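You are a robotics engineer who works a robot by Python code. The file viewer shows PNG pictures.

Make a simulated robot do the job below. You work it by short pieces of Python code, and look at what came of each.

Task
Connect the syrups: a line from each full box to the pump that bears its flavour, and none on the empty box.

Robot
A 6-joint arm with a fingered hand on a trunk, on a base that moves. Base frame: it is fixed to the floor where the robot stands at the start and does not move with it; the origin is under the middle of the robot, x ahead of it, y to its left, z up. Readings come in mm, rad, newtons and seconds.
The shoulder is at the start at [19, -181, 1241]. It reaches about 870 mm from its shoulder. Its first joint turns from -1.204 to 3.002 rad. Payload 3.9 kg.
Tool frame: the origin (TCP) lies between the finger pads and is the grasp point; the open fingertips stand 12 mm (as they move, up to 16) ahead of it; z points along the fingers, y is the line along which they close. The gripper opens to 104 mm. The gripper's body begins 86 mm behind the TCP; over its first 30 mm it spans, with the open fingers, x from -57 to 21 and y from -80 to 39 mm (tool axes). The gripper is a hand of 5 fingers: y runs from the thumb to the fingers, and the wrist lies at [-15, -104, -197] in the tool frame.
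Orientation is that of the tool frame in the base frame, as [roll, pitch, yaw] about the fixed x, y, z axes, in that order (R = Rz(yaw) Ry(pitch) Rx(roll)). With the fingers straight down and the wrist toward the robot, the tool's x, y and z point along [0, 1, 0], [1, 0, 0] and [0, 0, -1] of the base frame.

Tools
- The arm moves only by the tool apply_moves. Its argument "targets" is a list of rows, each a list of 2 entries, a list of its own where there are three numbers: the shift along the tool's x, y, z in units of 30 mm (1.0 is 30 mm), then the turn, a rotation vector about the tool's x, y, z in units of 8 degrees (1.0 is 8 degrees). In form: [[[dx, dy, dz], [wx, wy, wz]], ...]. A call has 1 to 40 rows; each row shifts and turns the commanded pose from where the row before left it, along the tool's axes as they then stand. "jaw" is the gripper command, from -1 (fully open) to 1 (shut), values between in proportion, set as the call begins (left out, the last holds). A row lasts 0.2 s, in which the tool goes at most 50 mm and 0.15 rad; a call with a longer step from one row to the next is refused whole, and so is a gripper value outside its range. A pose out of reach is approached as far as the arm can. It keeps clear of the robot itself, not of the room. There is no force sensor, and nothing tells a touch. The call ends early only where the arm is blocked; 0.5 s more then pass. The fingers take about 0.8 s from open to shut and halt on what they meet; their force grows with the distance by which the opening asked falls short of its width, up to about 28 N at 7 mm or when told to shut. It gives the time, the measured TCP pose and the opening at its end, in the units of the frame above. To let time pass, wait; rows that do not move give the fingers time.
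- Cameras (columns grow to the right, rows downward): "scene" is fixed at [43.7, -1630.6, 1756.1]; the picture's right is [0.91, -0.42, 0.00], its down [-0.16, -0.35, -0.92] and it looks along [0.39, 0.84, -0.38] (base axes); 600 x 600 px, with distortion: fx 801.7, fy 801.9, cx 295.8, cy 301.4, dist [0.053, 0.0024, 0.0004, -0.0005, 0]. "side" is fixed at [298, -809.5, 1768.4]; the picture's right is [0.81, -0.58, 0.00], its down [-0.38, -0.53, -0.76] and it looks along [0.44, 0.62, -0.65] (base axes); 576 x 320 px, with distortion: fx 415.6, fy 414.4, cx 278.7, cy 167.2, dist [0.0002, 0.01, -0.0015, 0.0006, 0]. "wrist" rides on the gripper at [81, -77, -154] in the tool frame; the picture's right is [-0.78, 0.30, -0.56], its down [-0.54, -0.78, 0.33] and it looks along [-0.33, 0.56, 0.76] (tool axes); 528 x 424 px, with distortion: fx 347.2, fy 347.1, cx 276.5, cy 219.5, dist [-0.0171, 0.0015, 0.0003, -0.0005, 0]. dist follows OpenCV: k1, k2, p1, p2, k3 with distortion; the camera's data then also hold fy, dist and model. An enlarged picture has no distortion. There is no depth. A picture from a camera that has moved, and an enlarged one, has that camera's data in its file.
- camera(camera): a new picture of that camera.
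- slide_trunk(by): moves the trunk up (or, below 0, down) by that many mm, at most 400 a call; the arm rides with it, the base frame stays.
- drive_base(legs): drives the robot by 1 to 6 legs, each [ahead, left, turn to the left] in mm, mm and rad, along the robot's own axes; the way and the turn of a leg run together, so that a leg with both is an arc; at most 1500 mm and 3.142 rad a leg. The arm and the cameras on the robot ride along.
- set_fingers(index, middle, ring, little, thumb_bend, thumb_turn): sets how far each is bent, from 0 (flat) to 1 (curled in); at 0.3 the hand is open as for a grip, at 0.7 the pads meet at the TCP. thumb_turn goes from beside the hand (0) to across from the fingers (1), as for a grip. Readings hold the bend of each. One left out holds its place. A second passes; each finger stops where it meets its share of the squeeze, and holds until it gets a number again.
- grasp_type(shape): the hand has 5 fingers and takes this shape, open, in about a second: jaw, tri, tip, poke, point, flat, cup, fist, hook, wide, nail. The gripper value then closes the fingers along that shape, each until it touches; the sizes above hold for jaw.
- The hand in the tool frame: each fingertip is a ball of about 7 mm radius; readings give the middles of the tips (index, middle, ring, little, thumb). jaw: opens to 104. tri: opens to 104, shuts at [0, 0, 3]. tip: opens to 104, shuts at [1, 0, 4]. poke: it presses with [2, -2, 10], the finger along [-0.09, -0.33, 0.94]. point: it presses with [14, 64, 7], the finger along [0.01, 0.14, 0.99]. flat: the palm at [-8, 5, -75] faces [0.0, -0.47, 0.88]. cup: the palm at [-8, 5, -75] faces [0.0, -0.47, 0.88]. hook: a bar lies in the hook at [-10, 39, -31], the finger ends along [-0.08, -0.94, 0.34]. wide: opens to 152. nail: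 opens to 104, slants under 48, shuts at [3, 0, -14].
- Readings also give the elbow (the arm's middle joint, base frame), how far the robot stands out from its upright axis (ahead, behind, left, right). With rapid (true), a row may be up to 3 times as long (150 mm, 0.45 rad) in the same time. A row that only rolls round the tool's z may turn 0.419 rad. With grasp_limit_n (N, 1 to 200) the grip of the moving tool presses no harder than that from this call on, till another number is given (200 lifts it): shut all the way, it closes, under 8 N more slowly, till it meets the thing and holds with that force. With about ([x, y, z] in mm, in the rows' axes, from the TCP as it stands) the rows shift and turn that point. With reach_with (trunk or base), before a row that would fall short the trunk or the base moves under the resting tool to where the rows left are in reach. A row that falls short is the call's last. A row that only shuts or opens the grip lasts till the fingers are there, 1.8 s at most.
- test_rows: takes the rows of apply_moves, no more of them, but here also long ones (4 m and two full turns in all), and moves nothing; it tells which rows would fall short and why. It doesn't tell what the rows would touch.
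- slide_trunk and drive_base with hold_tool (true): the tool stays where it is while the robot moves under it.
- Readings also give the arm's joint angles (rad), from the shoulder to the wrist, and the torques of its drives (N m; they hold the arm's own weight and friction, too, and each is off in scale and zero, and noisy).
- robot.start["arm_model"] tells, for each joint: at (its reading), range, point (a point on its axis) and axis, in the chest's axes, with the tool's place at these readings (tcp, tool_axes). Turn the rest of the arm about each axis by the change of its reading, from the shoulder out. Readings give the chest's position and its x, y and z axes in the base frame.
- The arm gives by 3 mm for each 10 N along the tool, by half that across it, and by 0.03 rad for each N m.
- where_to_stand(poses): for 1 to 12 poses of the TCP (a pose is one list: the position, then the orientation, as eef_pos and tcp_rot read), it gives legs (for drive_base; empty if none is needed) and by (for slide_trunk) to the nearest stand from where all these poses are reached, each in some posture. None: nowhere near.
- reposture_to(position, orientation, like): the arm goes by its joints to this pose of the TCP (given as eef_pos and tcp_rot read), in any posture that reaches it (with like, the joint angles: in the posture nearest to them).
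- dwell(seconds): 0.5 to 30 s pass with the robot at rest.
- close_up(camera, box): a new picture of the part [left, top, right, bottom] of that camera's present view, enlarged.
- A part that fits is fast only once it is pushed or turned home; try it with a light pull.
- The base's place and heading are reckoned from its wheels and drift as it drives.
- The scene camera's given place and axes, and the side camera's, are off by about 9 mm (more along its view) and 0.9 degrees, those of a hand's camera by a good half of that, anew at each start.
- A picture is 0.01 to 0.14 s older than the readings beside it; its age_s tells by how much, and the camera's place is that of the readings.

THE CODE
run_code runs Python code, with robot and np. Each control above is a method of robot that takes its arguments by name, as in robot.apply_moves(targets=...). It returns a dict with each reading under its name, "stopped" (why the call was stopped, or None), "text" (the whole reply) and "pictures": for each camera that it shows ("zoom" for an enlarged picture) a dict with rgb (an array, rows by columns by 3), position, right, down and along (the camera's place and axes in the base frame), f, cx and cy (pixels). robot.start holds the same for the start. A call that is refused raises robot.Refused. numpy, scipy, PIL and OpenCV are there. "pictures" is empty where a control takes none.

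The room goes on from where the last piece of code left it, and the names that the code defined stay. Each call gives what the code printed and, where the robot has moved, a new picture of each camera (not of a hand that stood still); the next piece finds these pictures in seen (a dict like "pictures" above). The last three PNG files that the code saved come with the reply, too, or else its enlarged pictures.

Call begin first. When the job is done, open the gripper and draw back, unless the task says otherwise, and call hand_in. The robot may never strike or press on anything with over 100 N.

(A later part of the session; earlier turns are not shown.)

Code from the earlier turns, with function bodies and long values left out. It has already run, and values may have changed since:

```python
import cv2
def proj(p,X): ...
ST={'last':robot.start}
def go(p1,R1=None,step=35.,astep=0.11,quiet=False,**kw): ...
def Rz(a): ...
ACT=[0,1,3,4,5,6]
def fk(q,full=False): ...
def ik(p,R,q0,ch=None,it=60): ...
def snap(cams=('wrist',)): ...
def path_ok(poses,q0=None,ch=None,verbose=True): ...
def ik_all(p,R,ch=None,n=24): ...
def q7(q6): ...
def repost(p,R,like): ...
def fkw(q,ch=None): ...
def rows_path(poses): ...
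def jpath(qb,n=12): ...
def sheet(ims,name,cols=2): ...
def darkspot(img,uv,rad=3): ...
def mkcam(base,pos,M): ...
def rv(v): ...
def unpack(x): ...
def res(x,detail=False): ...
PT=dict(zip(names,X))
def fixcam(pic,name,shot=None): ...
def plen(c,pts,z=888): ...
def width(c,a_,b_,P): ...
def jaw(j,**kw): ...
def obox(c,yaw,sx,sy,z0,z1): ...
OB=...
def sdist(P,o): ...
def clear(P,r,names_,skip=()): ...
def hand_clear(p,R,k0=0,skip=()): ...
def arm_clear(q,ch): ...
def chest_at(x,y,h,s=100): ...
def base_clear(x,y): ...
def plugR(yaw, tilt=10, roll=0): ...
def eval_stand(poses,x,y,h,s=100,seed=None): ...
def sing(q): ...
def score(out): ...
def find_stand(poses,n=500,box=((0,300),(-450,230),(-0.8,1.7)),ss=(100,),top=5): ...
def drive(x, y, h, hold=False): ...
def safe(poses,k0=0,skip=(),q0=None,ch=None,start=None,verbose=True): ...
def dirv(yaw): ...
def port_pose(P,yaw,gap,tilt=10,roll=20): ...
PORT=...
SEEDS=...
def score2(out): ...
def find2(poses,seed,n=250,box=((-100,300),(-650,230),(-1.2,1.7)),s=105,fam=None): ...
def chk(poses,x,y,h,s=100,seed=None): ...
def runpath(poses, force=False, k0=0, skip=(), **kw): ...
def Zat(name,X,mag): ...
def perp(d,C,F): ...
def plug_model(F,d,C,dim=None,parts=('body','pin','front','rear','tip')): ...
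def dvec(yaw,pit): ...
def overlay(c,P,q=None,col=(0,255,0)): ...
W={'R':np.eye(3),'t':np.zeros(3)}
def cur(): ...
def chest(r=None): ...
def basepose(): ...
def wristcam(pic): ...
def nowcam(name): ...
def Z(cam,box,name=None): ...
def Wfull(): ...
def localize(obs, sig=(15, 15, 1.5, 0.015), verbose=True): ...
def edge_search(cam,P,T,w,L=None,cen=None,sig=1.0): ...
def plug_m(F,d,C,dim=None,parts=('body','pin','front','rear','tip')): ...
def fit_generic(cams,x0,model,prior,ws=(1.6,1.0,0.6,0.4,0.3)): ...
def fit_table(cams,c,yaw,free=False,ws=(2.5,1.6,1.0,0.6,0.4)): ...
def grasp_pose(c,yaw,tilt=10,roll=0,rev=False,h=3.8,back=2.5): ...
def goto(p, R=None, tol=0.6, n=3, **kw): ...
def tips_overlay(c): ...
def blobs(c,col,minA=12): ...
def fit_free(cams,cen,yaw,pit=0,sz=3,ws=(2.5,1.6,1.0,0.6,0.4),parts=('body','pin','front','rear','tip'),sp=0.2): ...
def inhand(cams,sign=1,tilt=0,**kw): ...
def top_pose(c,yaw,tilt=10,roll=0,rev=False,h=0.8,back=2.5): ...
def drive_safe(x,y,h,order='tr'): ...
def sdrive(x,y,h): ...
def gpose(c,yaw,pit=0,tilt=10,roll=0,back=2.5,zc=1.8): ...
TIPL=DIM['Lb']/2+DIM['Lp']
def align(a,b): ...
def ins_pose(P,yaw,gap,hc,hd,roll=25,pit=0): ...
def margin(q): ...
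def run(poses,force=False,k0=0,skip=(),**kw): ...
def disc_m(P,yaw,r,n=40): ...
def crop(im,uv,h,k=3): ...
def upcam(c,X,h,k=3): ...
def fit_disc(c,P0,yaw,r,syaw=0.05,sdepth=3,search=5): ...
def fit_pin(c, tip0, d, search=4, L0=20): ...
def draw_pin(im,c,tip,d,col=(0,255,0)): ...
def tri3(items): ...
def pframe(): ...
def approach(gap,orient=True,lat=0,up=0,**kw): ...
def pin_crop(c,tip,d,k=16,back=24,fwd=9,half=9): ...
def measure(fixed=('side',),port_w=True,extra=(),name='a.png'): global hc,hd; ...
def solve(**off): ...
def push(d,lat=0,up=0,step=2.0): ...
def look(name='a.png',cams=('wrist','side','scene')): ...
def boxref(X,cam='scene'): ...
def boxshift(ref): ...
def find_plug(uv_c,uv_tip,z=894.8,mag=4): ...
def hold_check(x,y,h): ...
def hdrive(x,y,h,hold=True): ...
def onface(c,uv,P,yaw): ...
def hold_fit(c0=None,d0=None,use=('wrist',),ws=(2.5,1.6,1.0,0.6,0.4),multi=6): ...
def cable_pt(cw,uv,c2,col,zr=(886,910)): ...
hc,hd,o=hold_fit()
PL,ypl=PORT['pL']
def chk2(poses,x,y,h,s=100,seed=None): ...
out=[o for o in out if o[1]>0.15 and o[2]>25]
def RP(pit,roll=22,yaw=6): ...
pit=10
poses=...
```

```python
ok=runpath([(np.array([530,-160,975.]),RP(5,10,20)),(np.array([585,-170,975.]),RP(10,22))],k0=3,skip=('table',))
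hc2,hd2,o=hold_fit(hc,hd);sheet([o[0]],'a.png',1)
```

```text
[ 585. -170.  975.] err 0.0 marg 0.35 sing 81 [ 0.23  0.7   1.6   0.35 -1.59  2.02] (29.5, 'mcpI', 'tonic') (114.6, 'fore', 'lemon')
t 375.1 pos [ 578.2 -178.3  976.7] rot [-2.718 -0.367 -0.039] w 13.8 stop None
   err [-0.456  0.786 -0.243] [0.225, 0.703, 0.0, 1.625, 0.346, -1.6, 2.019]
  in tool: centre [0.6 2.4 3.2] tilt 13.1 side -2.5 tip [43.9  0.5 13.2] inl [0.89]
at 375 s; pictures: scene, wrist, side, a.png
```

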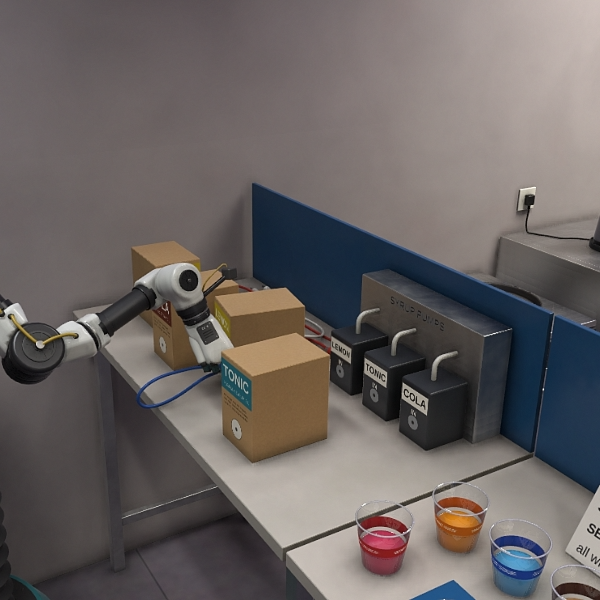

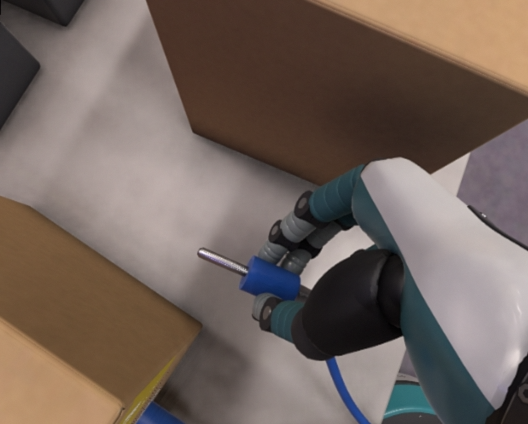

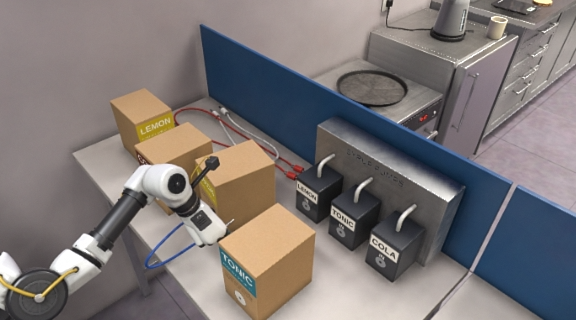

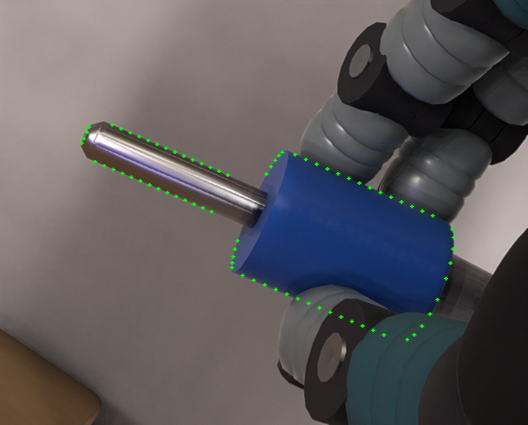

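```python
def lm(names,mag=6,name='a.png'):
    # zoomed crops round predicted landmarks, cross at the prediction; returns cams
    out={};ims=[]
    cf=Wfull()
    for n in names:
        X=PT[n] if isinstance(n,str) else n;u=proj(cf,X)[0]
        if not(3<u[0]<525 and 3<u[1]<421) or (X-cf['position'])@cf['along']<0: print(n,'not in view',u);continue
        c=Zat('wrist',X,mag);u=proj(c,X)[0];im=c['rgb'].copy()
        cv2.drawMarker(im,(int(round(u[0])),int(round(u[1]))),(0,255,0),cv2.MARKER_CROSS,16,1);cv2.putText(im,str(n),(5,20),0,0.7,(255,255,0),2)
        out[n]=(c,u);ims.append(im);print(n,u.round(1),'px/mm %.1f'%(c['f']/np.linalg.norm(X-c['position'])))
    if ims: sheet(ims,name,2)
    return out
go(np.array([600,-171,975.]),RP(10,22),quiet=True)
print(hdrive(100,62,0.42)); print(ST['last']['grip_width'],ST['last']['joint angles'])
L=lm(['TbBL','LbFR','LtFR','TtBL','TtFL'],4)
```

```text
hold check err 0.0 marg 0.31 sing 40 base 91 (100.1, 'fore', 'lemon') [-0.25  0.81  2.2   0.36 -1.7   2.45]
  base [97.39 64.63  0.42] tool [ 600.3 -168.9  975.6] None
True
13.4 [-0.237, 0.805, 0.0, 2.21, 0.367, -1.721, 2.435]
TbBL [264.9 213.2] px/mm 4.4
LbFR [264.9 211.4] px/mm 4.7
LtFR not in view [162.761 447.081]
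TtBL not in view [150.343 -63.537]
TtFL not in view [592.413 128.125]
at 380 s; pictures: scene, wrist, side, a.png
```

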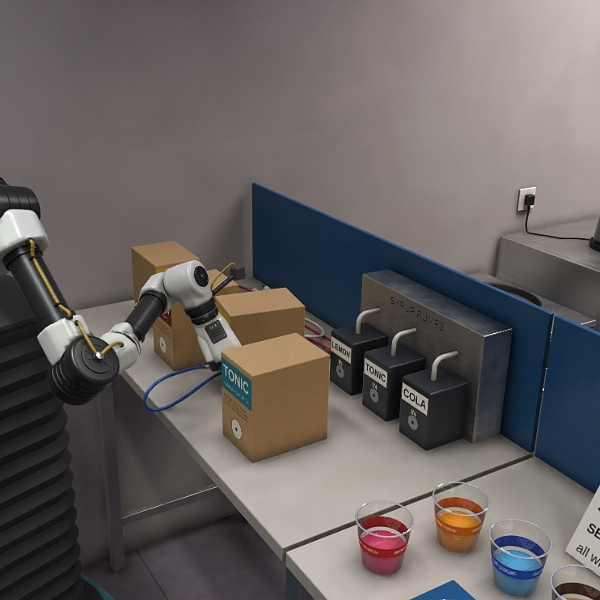

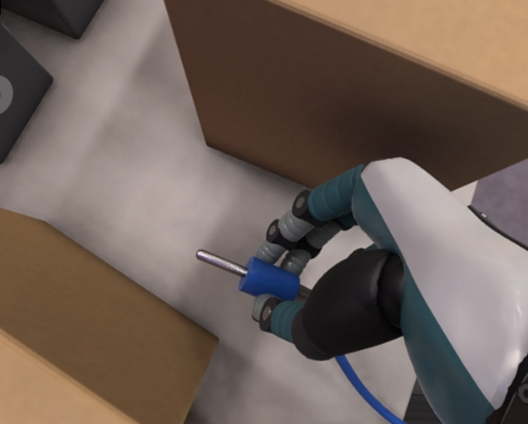

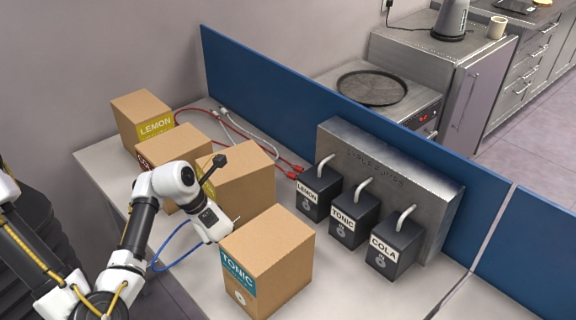

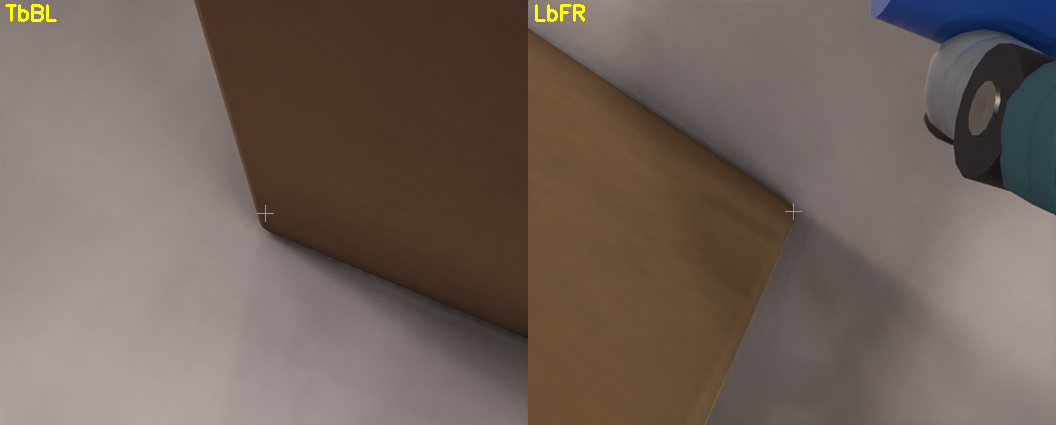

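```python
localize([(L['TbBL'][0],np.array([261.,227]),PT['TbBL']),(L['LbFR'][0],np.array([271.,211]),PT['LbFR'])],sig=(15,15,3,0.015))
print(cur()[0],basepose())
refT=boxref(PT['TtFR']);refL=boxref(PT['LtBR'])
ok=runpath([(np.array([660,-174,975.]),RP(10,23)),(np.array([720,-174,975.]),RP(6,23))],k0=3,skip=('table',))
hc2,hd2,o=hold_fit(hc,hd)
p,R=cur()
sheet([Zat('side',p+[0,0,100],3)['rgb'],Zat('scene',p+[0,0,100],4)['rgb']],'a.png',2)
```

```text
loc shift [ 0.6 -0.4  3.3] yaw -0.61 res mm [ 0.2 -0.7 -0.2  0.6]
[ 600.947 -169.293  978.893] [100.499  69.538   0.408]
[ 720. -174.  975.] err 0.0 marg 0.26 sing 75 [ 0.28  0.57  1.66  0.25 -1.75  2.  ] (10.0, 'mcpI', 'tonic') (41.8, 'fore', 'lemon')
t 381.2 pos [ 713.5 -183.6  974.4] rot [-2.711 -0.297 -0.028] w 12.9 stop None
   err [ 0.465 -0.27   0.793] [0.281, 0.571, 0.0, 1.663, 0.248, -1.754, 1.997]
  in tool: centre [1.  2.1 3.4] tilt 12.0 side -3.6 tip [44.4 -0.7 12.7] inl [0.8]
at 381 s; pictures: scene, wrist, side, a.png
```

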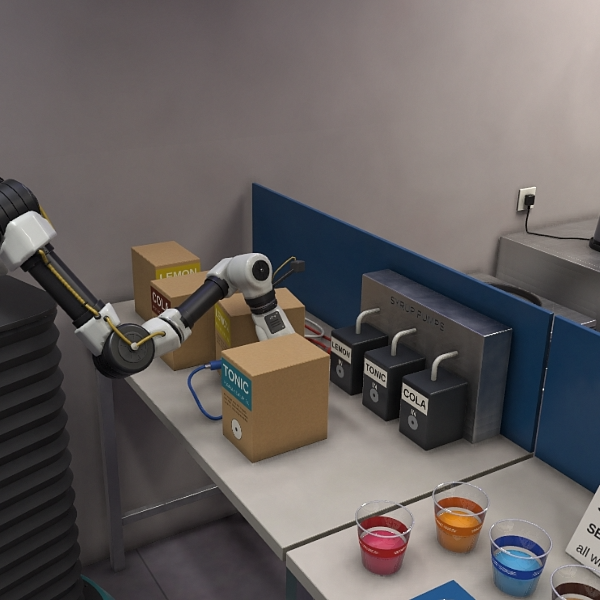

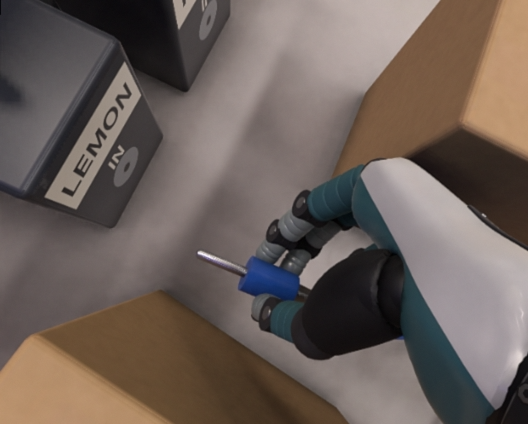

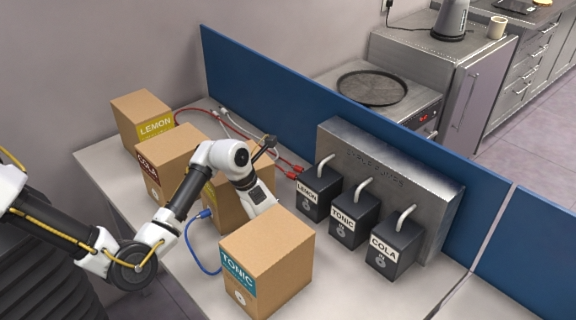

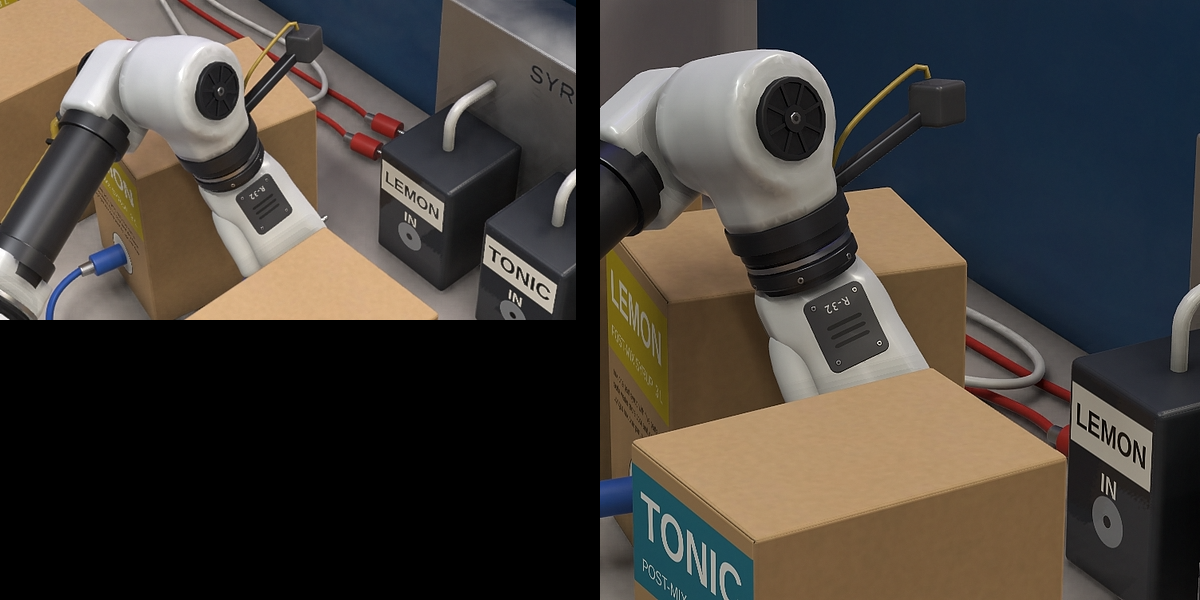

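```python
hc,hd=hc2,hd2
ok=runpath([(np.array([760,-181,962.]),RP(0,22))],k0=3,skip=('table',))
hc,hd,o=hold_fit(hc,hd)
G=dict(P=PORT['pL'][0].copy(),yaw=6,r=15.05,tipoff=np.array([-1,0.5,2.]))
cw=Zat('wrist',G['P'],4.5);P,yw,fr=fit_disc(cw,G['P'],G['yaw'],G['r'],syaw=2,sdepth=1.5);print('wrist',P,yw,fr)
ims=[o[0],overlay(cw,disc_m(P,yw,G['r'])[0])];it=[(cw,P)]
for n in ('side','scene'):
    c=Zat(n,G['P'],6);Ps,_,fr=fit_disc(c,G['P'],G['yaw'],G['r'],sdepth=0.1,search=3);print(n,Ps,fr);ims.append(overlay(c,disc_m(Ps,6,G['r'])[0]));it.append((c,Ps))
print(tri3(it),tri3(it[:2]),tri3([it[0],it[2]]))
sheet(ims,'a.png',2)
print(boxshift(refT),boxshift(refL))
```

```text
[ 760. -181.  962.] err 0.0 marg 0.25 sing 95 [ 0.54  0.49  1.27  0.14 -1.74  1.83] (12.6, 'palm2', 'tonic') (24.0, 'fore', 'lemon')
t 382.2 pos [ 751.5 -191.2  961. ] rot [-2.75  -0.172 -0.043] w 13.4 stop None
   err [-1.508 -0.736  0.393] [0.527, 0.482, 0.0, 1.297, 0.127, -1.756, 1.838]
  in tool: centre [1.7 1.8 2.9] tilt 13.5 side -1.6 tip [44.9  0.6 13.2] inl [0.79]
wrist [ 843.264 -196.798  928.927] 5.274582243628354 1.0
side [ 843.445 -191.966  926.232] 1.0
scene [ 842.863 -191.75   925.968] 1.0
(array([ 841.759, -195.567,  929.02 ]), array([1.9  , 1.35 , 1.314])) (array([ 841.808, -195.871,  930.812]), array([1.381, 1.381])) (array([ 841.996, -196.242,  928.469]), array([1.441, 1.441]))
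(array([0., 0.]), 1.0) (array([ 6. , 14.9]), 0.76)
at 382 s; pictures: scene, wrist, side, a.png
```

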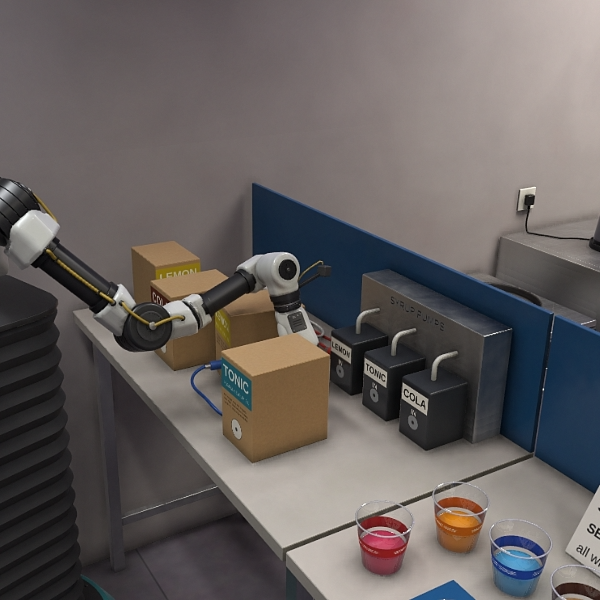

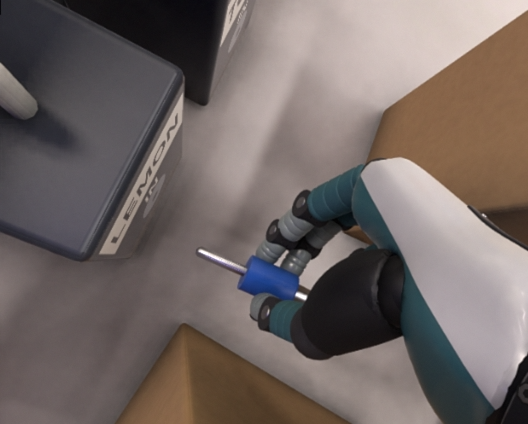

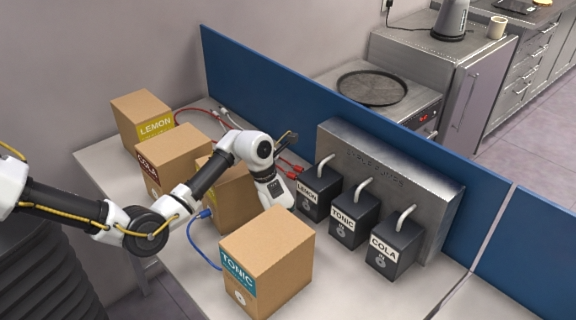

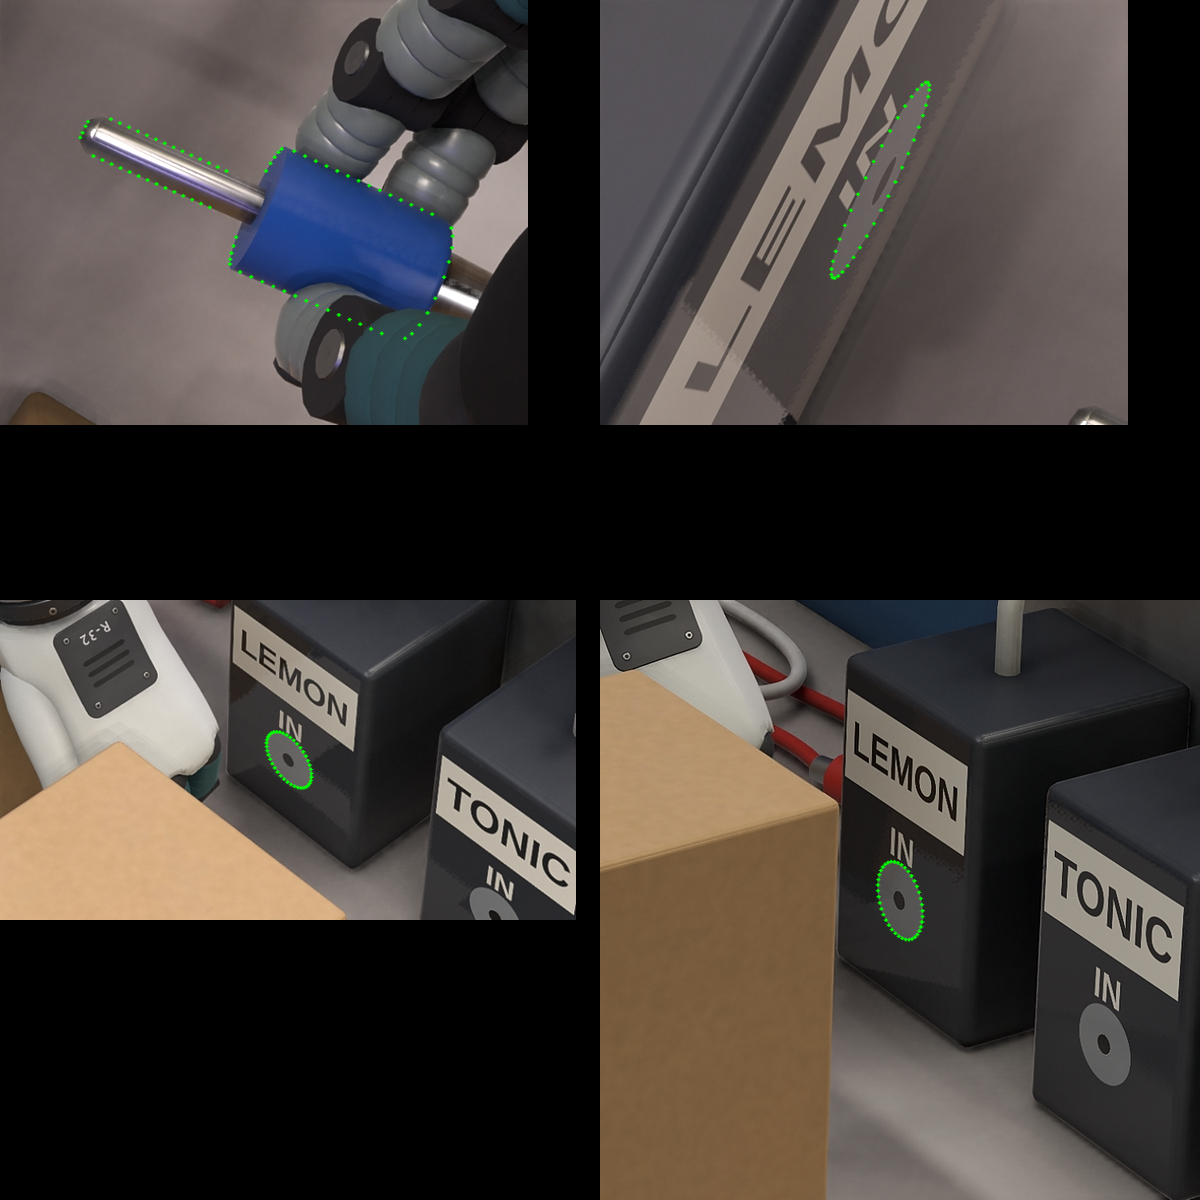

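```python
cw=Zat('wrist',G['P'],4.5);P,yw,fr=fit_disc(cw,G['P'],G['yaw'],G['r'],syaw=2,sdepth=1.5)
W['t']=W['t']+(PORT['pL'][0]-P)
print(cur()[0])
ok=runpath([ins_pose(PL+[0,0,12],6,22,hc,hd,21),ins_pose(PL,6,22,hc,hd,21)],k0=3,skip=('table',))
G['P']=PL.copy()
measure(fixed=('scene',),extra=('side',))
```

```text
[ 758.33  -176.854  959.56 ]
[ 775. -198.  941.] err 0.0 marg 0.33 sing 90 [ 0.54  0.51  1.17  0.13 -1.61  1.79] (3.1, 'palm2', 'tonic') (11.0, 'fore', 'lemon')
[ 775. -198.  929.] err 0.0 marg 0.42 sing 89 [ 0.53  0.5   1.14  0.12 -1.57  1.79] (3.1, 'palm2', 'tonic') (3.0, 'fore', 'lemon')
NOT RUN
  in tool: centre [1.7 1.8 2.9] tilt 13.6 side -1.6 tip [44.9  0.6 13.3] inl [0.81]
  port by wrist [ 842.96 -191.81  927.12] yaw 5.27 1.0
   scene port [ 842.92 -191.82  925.9 ] 1.0
at 382 s; pictures: a.png, b.png
```

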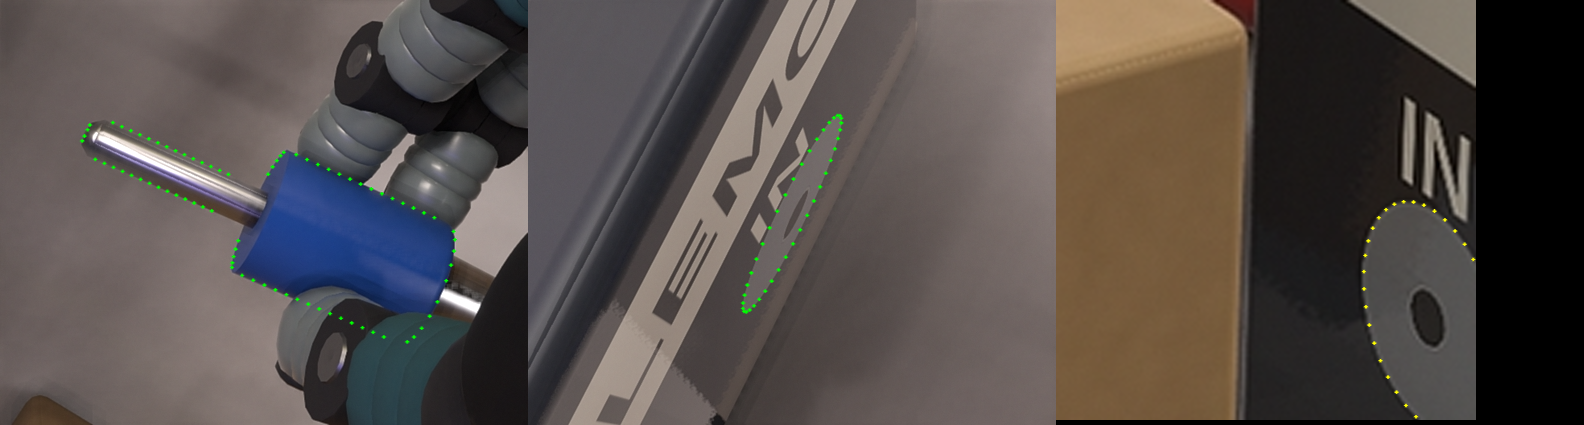

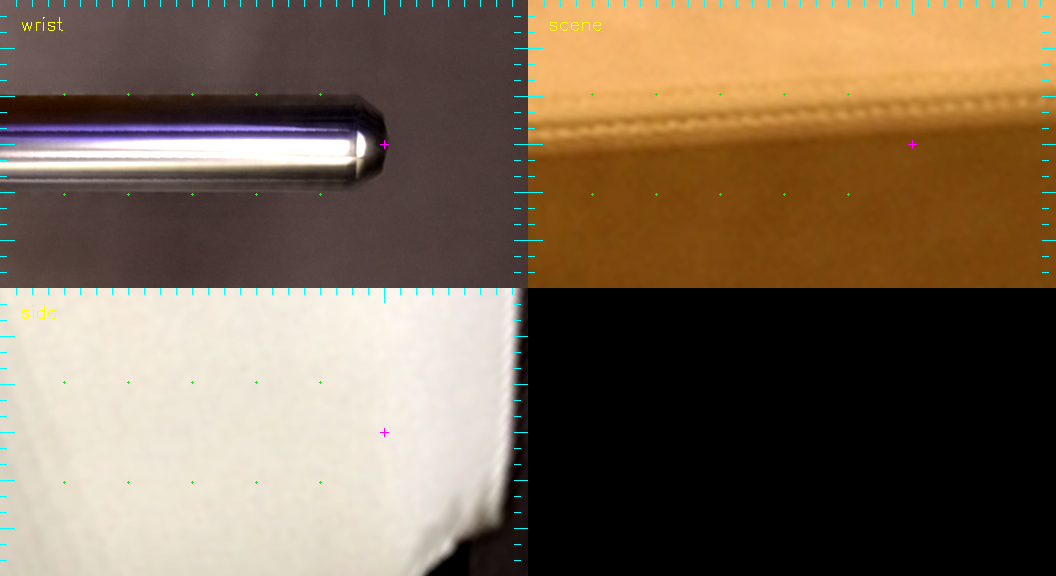

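```python
def armpts(q,ch):
    cp,cR=ch;p,R,pts,axs=fk(q,True);fe=pts[3]+206*axs[3]
    return np.linspace(pts[3],fe,9)@cR.T+cp,pts@cR.T+cp,axs@cR.T
q=np.array(ST['last']['joint angles']);ch=chest()
F,pts,axs=armpts(q,ch);print(pts.round(),axs.round(2))
c=Zat('scene',F[5],4);im=c['rgb'].copy()
for X,r in zip(F[2::2],[42,42,42,48]):
    u=proj(c,X)[0];cv2.circle(im,(int(u[0]),int(u[1])),int(r*c['f']/((X-c['position'])@c['along'])),(255,255,0),1)
c2=Zat('side',F[5],3);im2=c2['rgb'].copy()
for X,r in zip(F[2::2],[42,42,42,48]):
    u=proj(c2,X)[0];cv2.circle(im2,(int(u[0]),int(u[1])),int(r*c2['f']/((X-c2['position'])@c2['along'])),(255,255,0),1)
sheet([im,im2],'a.png',2)
for roll,gap in ((21,22),(24,16),(24,0),(24,-30)):
    p,R=ins_pose(PL,6,gap,hc,hd,roll);q2,e=ik(p,R,q,ch);F,pts,axs=armpts(q2,ch);print(roll,gap,hand_clear(p,R,3),sdist(F,OB['lemon']).round(),F[[0,4,8]].round().tolist())
```

```text
[[ 156.  -24. 1342.]
 [ 183.  -88. 1342.]
 [ 403. -161. 1104.]
 [ 503. -146. 1104.]
 [ 705. -150. 1179.]
 [ 714. -164. 1127.]] [[ 0.4  -0.92  0.  ]
 [-0.79 -0.34 -0.5 ]
 [ 0.14 -0.91  0.4 ]
 [ 0.92  0.26  0.28]
 [ 0.18 -0.94  0.29]
 [ 0.16 -0.26 -0.95]]
21 22 (3.1, 'palm2', 'tonic') [115.  92.  71.  53.  45.  45.  47.  51.  54.] [[505.0, -157.0, 1094.0], [605.0, -136.0, 1109.0], [704.0, -115.0, 1124.0]]
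24 16 (6.4, 'palm2', 'tonic') [113.  91.  72.  57.  53.  53.  54.  56.  59.] [[511.0, -162.0, 1100.0], [612.0, -143.0, 1115.0], [712.0, -125.0, 1129.0]]
24 0 (21.6, 'palm2', 'tonic') [98. 78. 61. 53. 53. 54. 55. 57. 59.] [[527.0, -151.0, 1108.0], [628.0, -137.0, 1119.0], [730.0, -123.0, 1129.0]]
24 -30 (2.0, 'pipI', 'pL') [83. 70. 64. 63. 62. 61. 61. 60. 60.] [[557.0, -131.0, 1133.0], [660.0, -125.0, 1132.0], [763.0, -119.0, 1130.0]]
at 382 s; pictures: a.png
```

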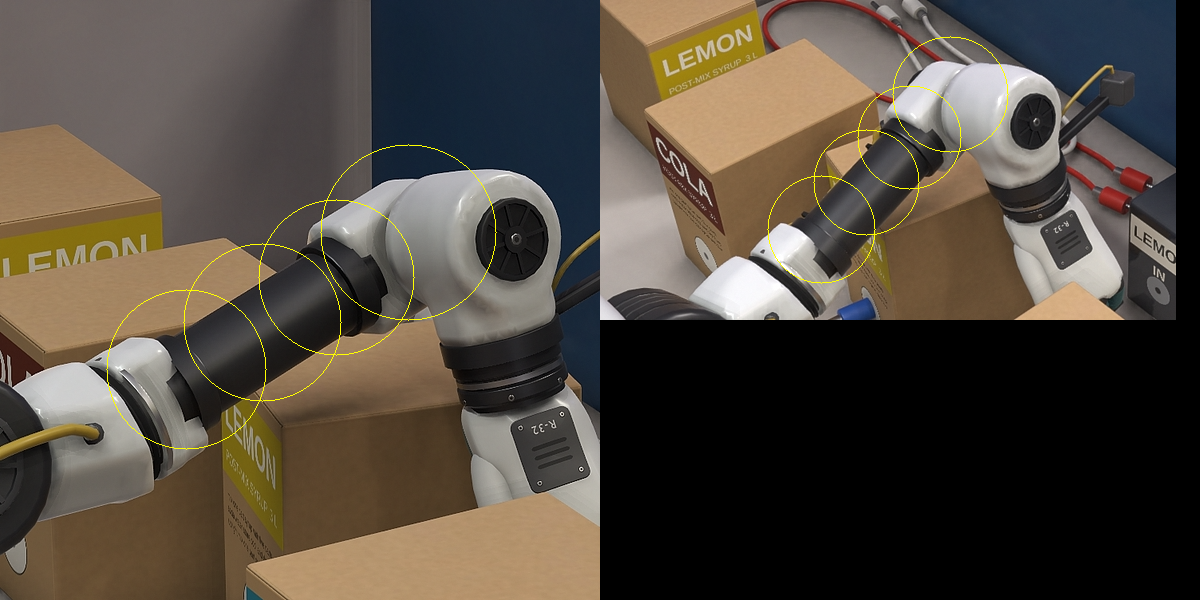

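```python
ok=runpath([ins_pose(PL+[0,0,15],6,18,hc,hd,23),ins_pose(PL+[0,0,1],6,18,hc,hd,23)],k0=3,skip=('table',))
if ok:
    G['P']=PL.copy()
    measure(fixed=('scene',),extra=('side',))
print(boxshift(refT))
```

```text
[ 779. -198.  930.] err 0.0 marg 0.42 sing 86 [ 0.55  0.51  1.12  0.17 -1.56  1.78] (5.2, 'palm2', 'tonic') (8.9, 'fore', 'lemon')
t 383.2 pos [ 773.2 -211.9  930.1] rot [-2.725 -0.206 -0.02 ] w 13.4 stop None
   err [ 1.476  0.395 -1.408] [0.548, 0.508, 0.0, 1.136, 0.166, -1.573, 1.787]
  in tool: centre [1.8 1.9 2.9] tilt 13.4 side -1.5 tip [45.   0.7 13.3] inl [0.79]
  port by wrist [ 844.26 -191.87  926.57] yaw 5.24 0.9666666666666667
   scene port [ 842.86 -191.76  925.94] 1.0
(array([0., 0.]), 1.0)
at 383 s; pictures: scene, wrist, side, a.png, b.png
```

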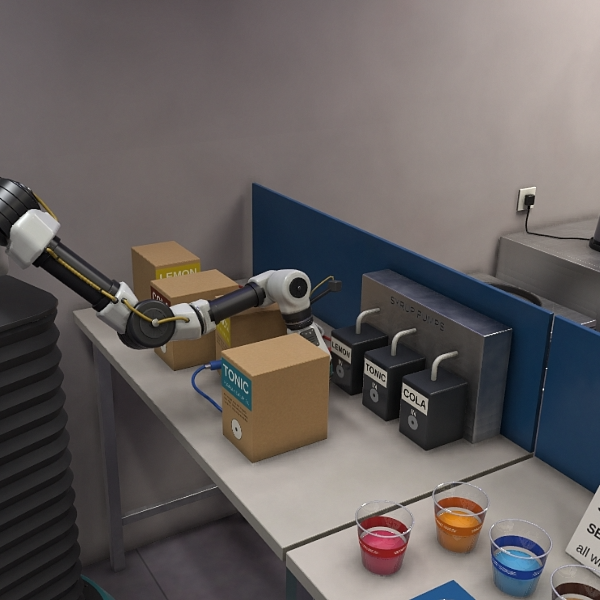

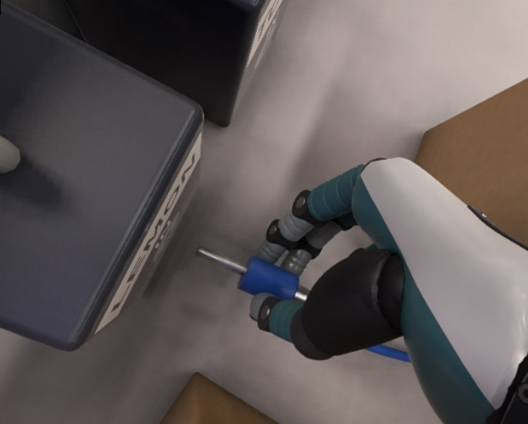

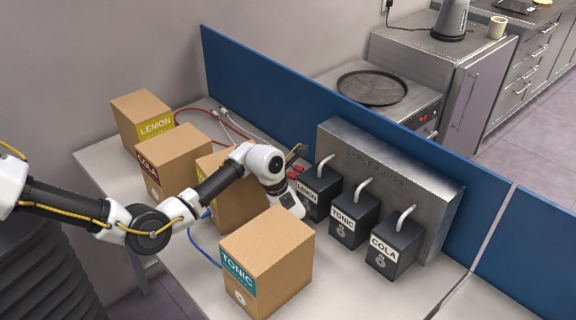

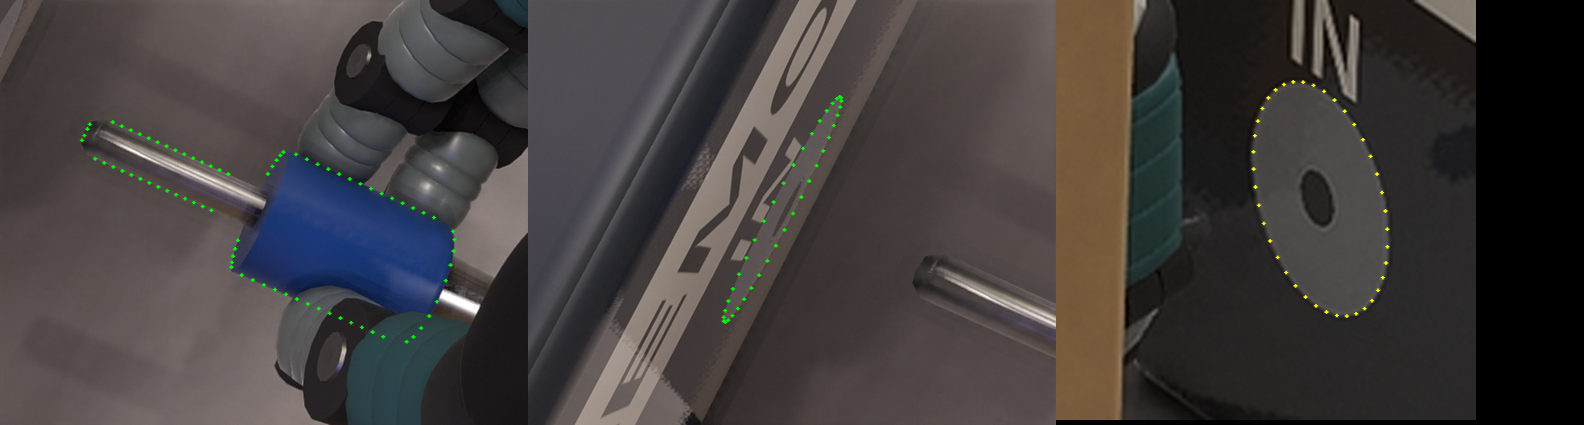

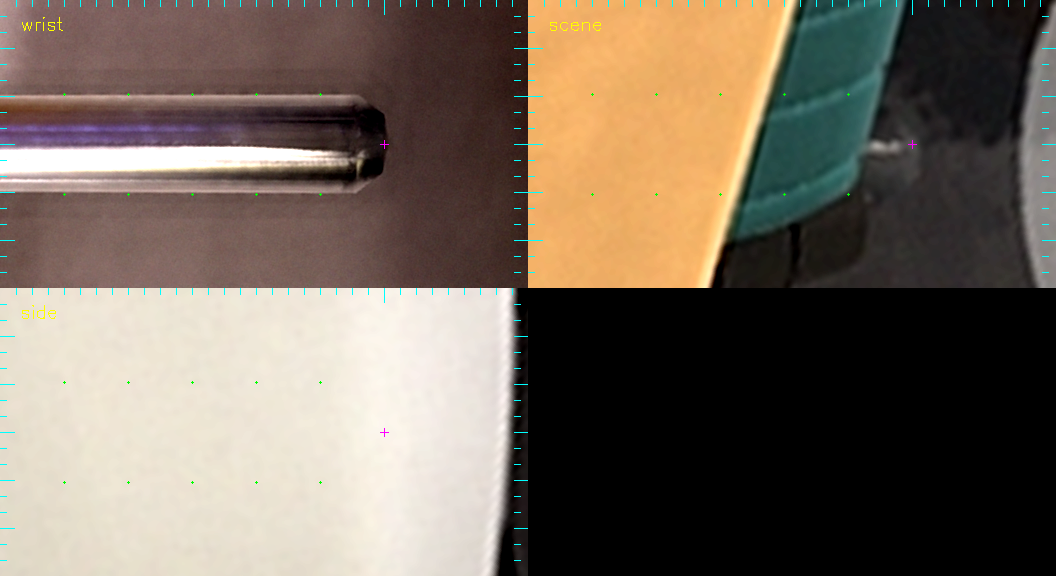

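```python
solve(scene=(0.5,0.2))
approach(4,orient=False)
measure(fixed=('scene',),port_w=False)
```

```text
with side [ 826.34 -193.2   927.41]
  port tri [ 843.73 -191.57  925.71] [0.67 0.67]
  tip tri [ 826.5  -193.4   927.62] [0.29 0.29] off from wrist [-0.2  0.2  1.9]
  >> tip-port (along,left,up) [-17.33  -0.03   1.91]  pin angle (left,up) deg [-0.2  0.1]
goto 1 at [ 792.2 -196.1  927.4] err [-1.2 -0.1  0.6] [0. 0. 0.] w 13.4 None
  predicted tip-port [-5.16  0.05  0.61]
  in tool: centre [1.8 1.9 2.9] tilt 13.5 side -1.5 tip [45.   0.7 13.3] inl [0.88]
   scene port [ 843.3  -191.28  925.55] 0.8
at 385 s; pictures: scene, wrist, side, a.png, b.png
```

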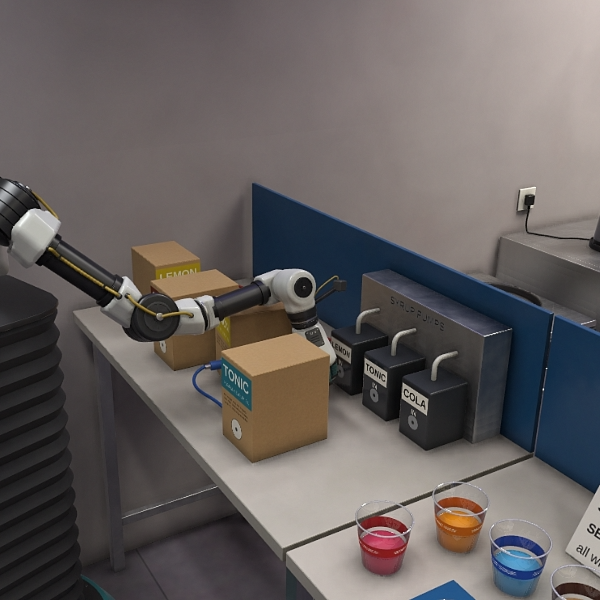

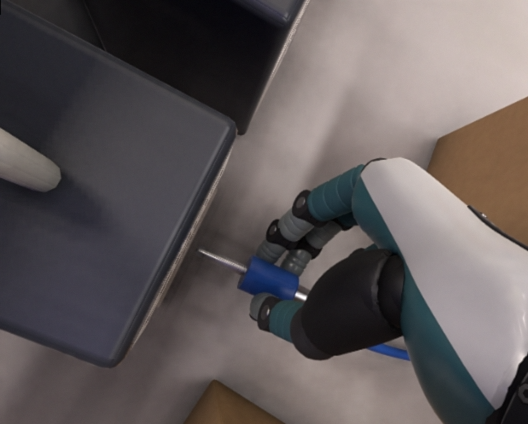

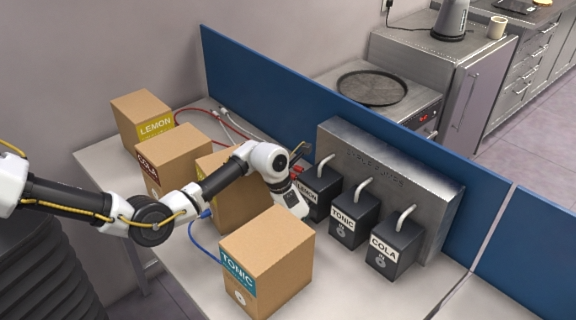

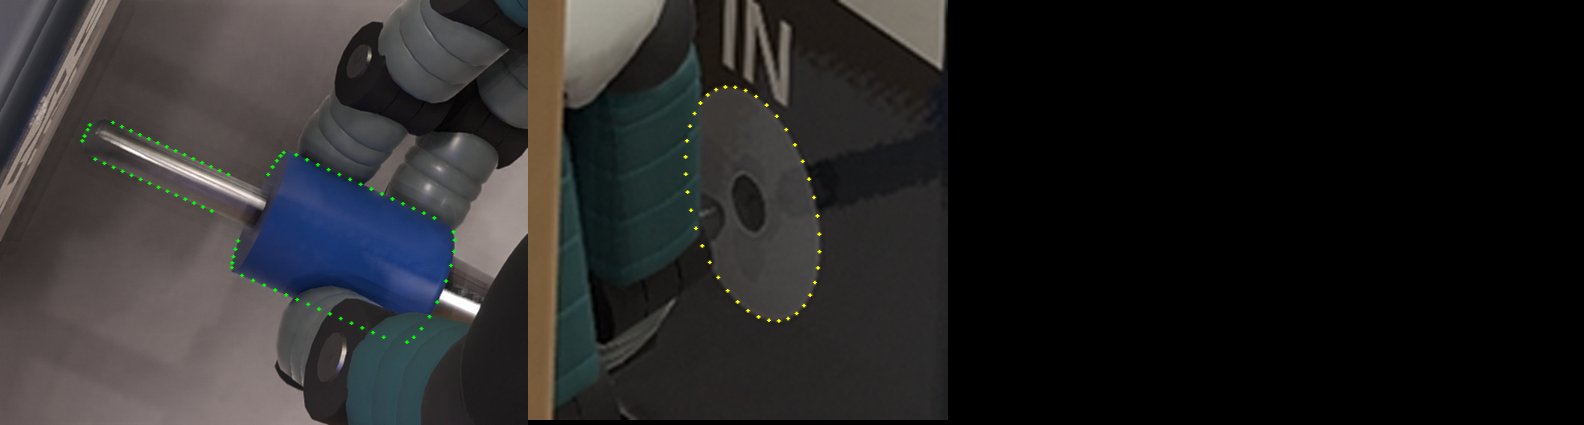

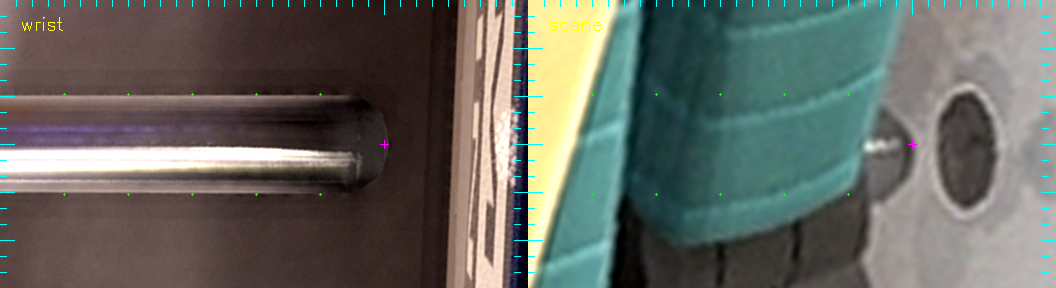

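```python
p,R=cur();G['tt']=hc+TIPL*hd+R.T@G['tipoff']
print(ST['last']['joint torques']);tau0=np.array(ST['last']['joint torques'])
push(11);print(np.array(ST['last']['joint torques'])-tau0)
hold_fit(hc,hd,multi=2);look()
```

```text
[16.89, 9.55, -0.94, 7.45, -1.1, 0.48, -0.15]
push 11 moved [12.97 -0.01  0.3 ] rot [0. 0. 0.] w 12.8 None dtau [ 0.12 -1.48 -0.15  0.71 -0.14 -0.14  0.11]
   nominal tip-port [7.81 0.07 0.92]
[ 0.12 -1.48 -0.15  0.71 -0.14 -0.14  0.11]
  in tool: centre [1.3 1.9 3.3] tilt 12.7 side -1.5 tip [44.7  0.7 13.1] inl [0.65]
at 387 s; pictures: scene, wrist, side, a.png
```

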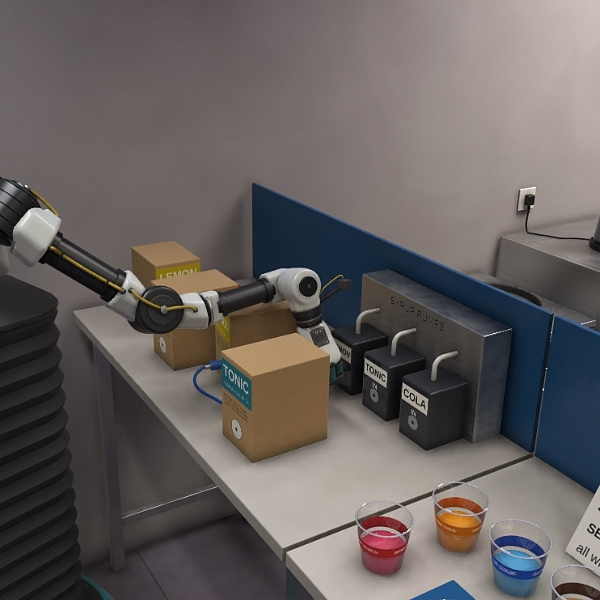

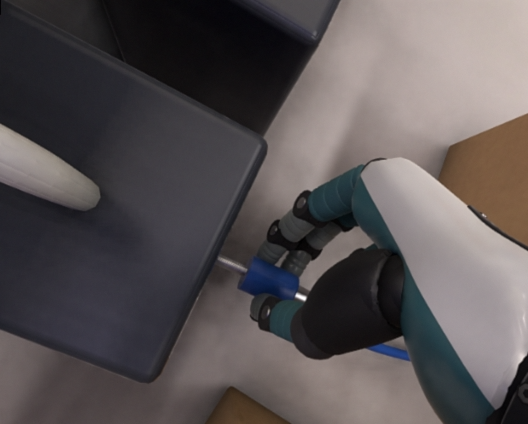

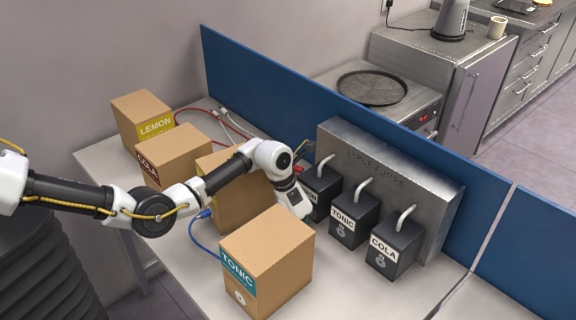

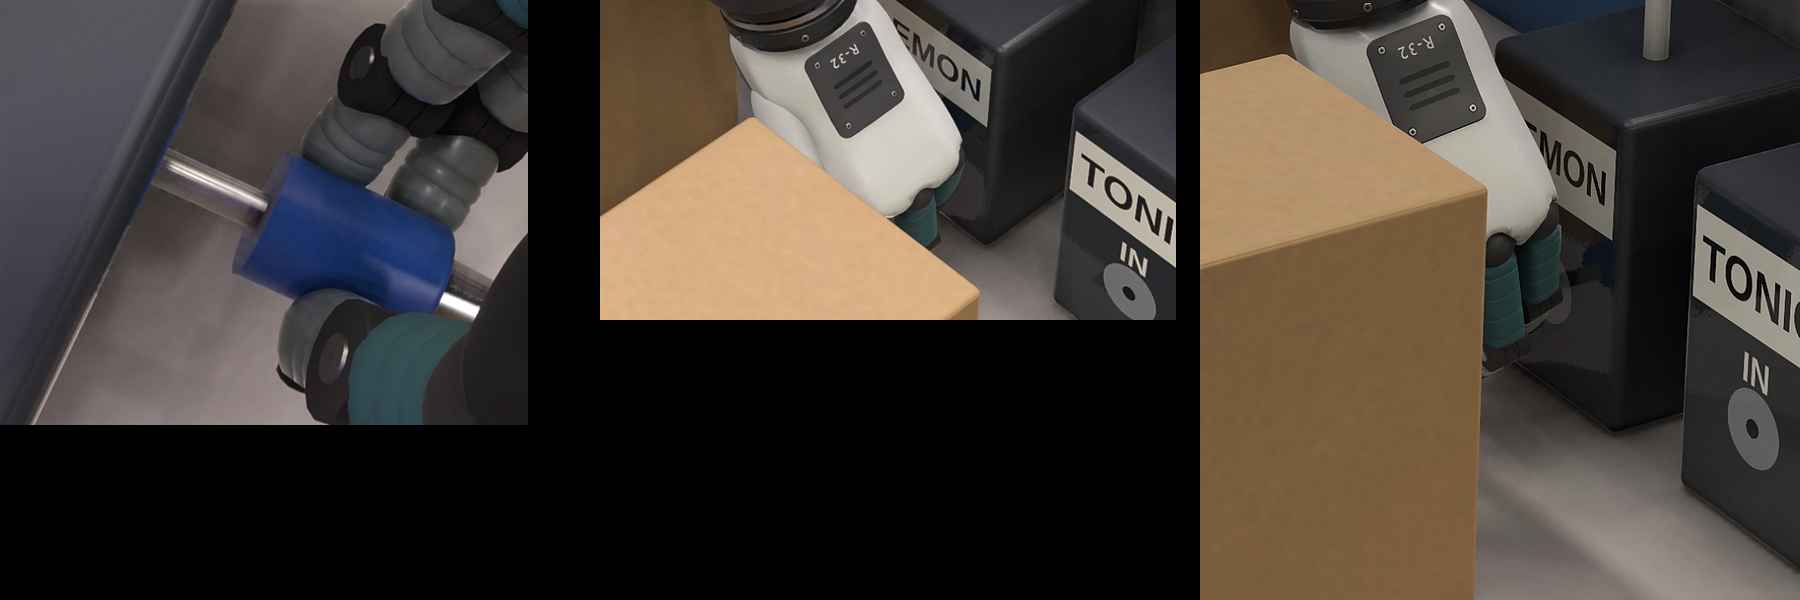

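```python
def tq(): print('   tau-tau0',(np.array(ST['last']['joint torques'])-tau0).round(2),ST['last']['fingertips'][0],ST['last']['fingertips'][1],ST['last']['fingertips'][4])
push(8);tq()
push(5);tq()
look()
```

```text
push 8 moved [ 3.92 -1.   -1.7 ] rot [ 0.    0.11 -0.17] w 12.8 None dtau [ 2.65 -0.52  0.29  0.86  0.16  1.1   0.06]
   nominal tip-port [11.73 -1.07 -0.87]
   tau-tau0 [ 2.77 -2.    0.14  1.57  0.02  0.96  0.17] [9.3, 14.0, 4.4] [-8.4, 14.8, 3.5] [0.3, -15.5, 2.4]
push 5 moved [ 7.02 -0.11  1.  ] rot [0. 0. 0.] w 12.8 None dtau [ 0.19 -0.53 -0.26 -0.6   0.04 -0.08 -0.06]
   nominal tip-port [18.75 -1.18  0.13]
   tau-tau0 [ 2.96 -2.53 -0.12  0.97  0.06  0.88  0.11] [9.3, 14.0, 4.4] [-8.4, 14.8, 3.5] [0.3, -15.5, 2.4]
at 389 s; pictures: scene, wrist, side, a.png
```

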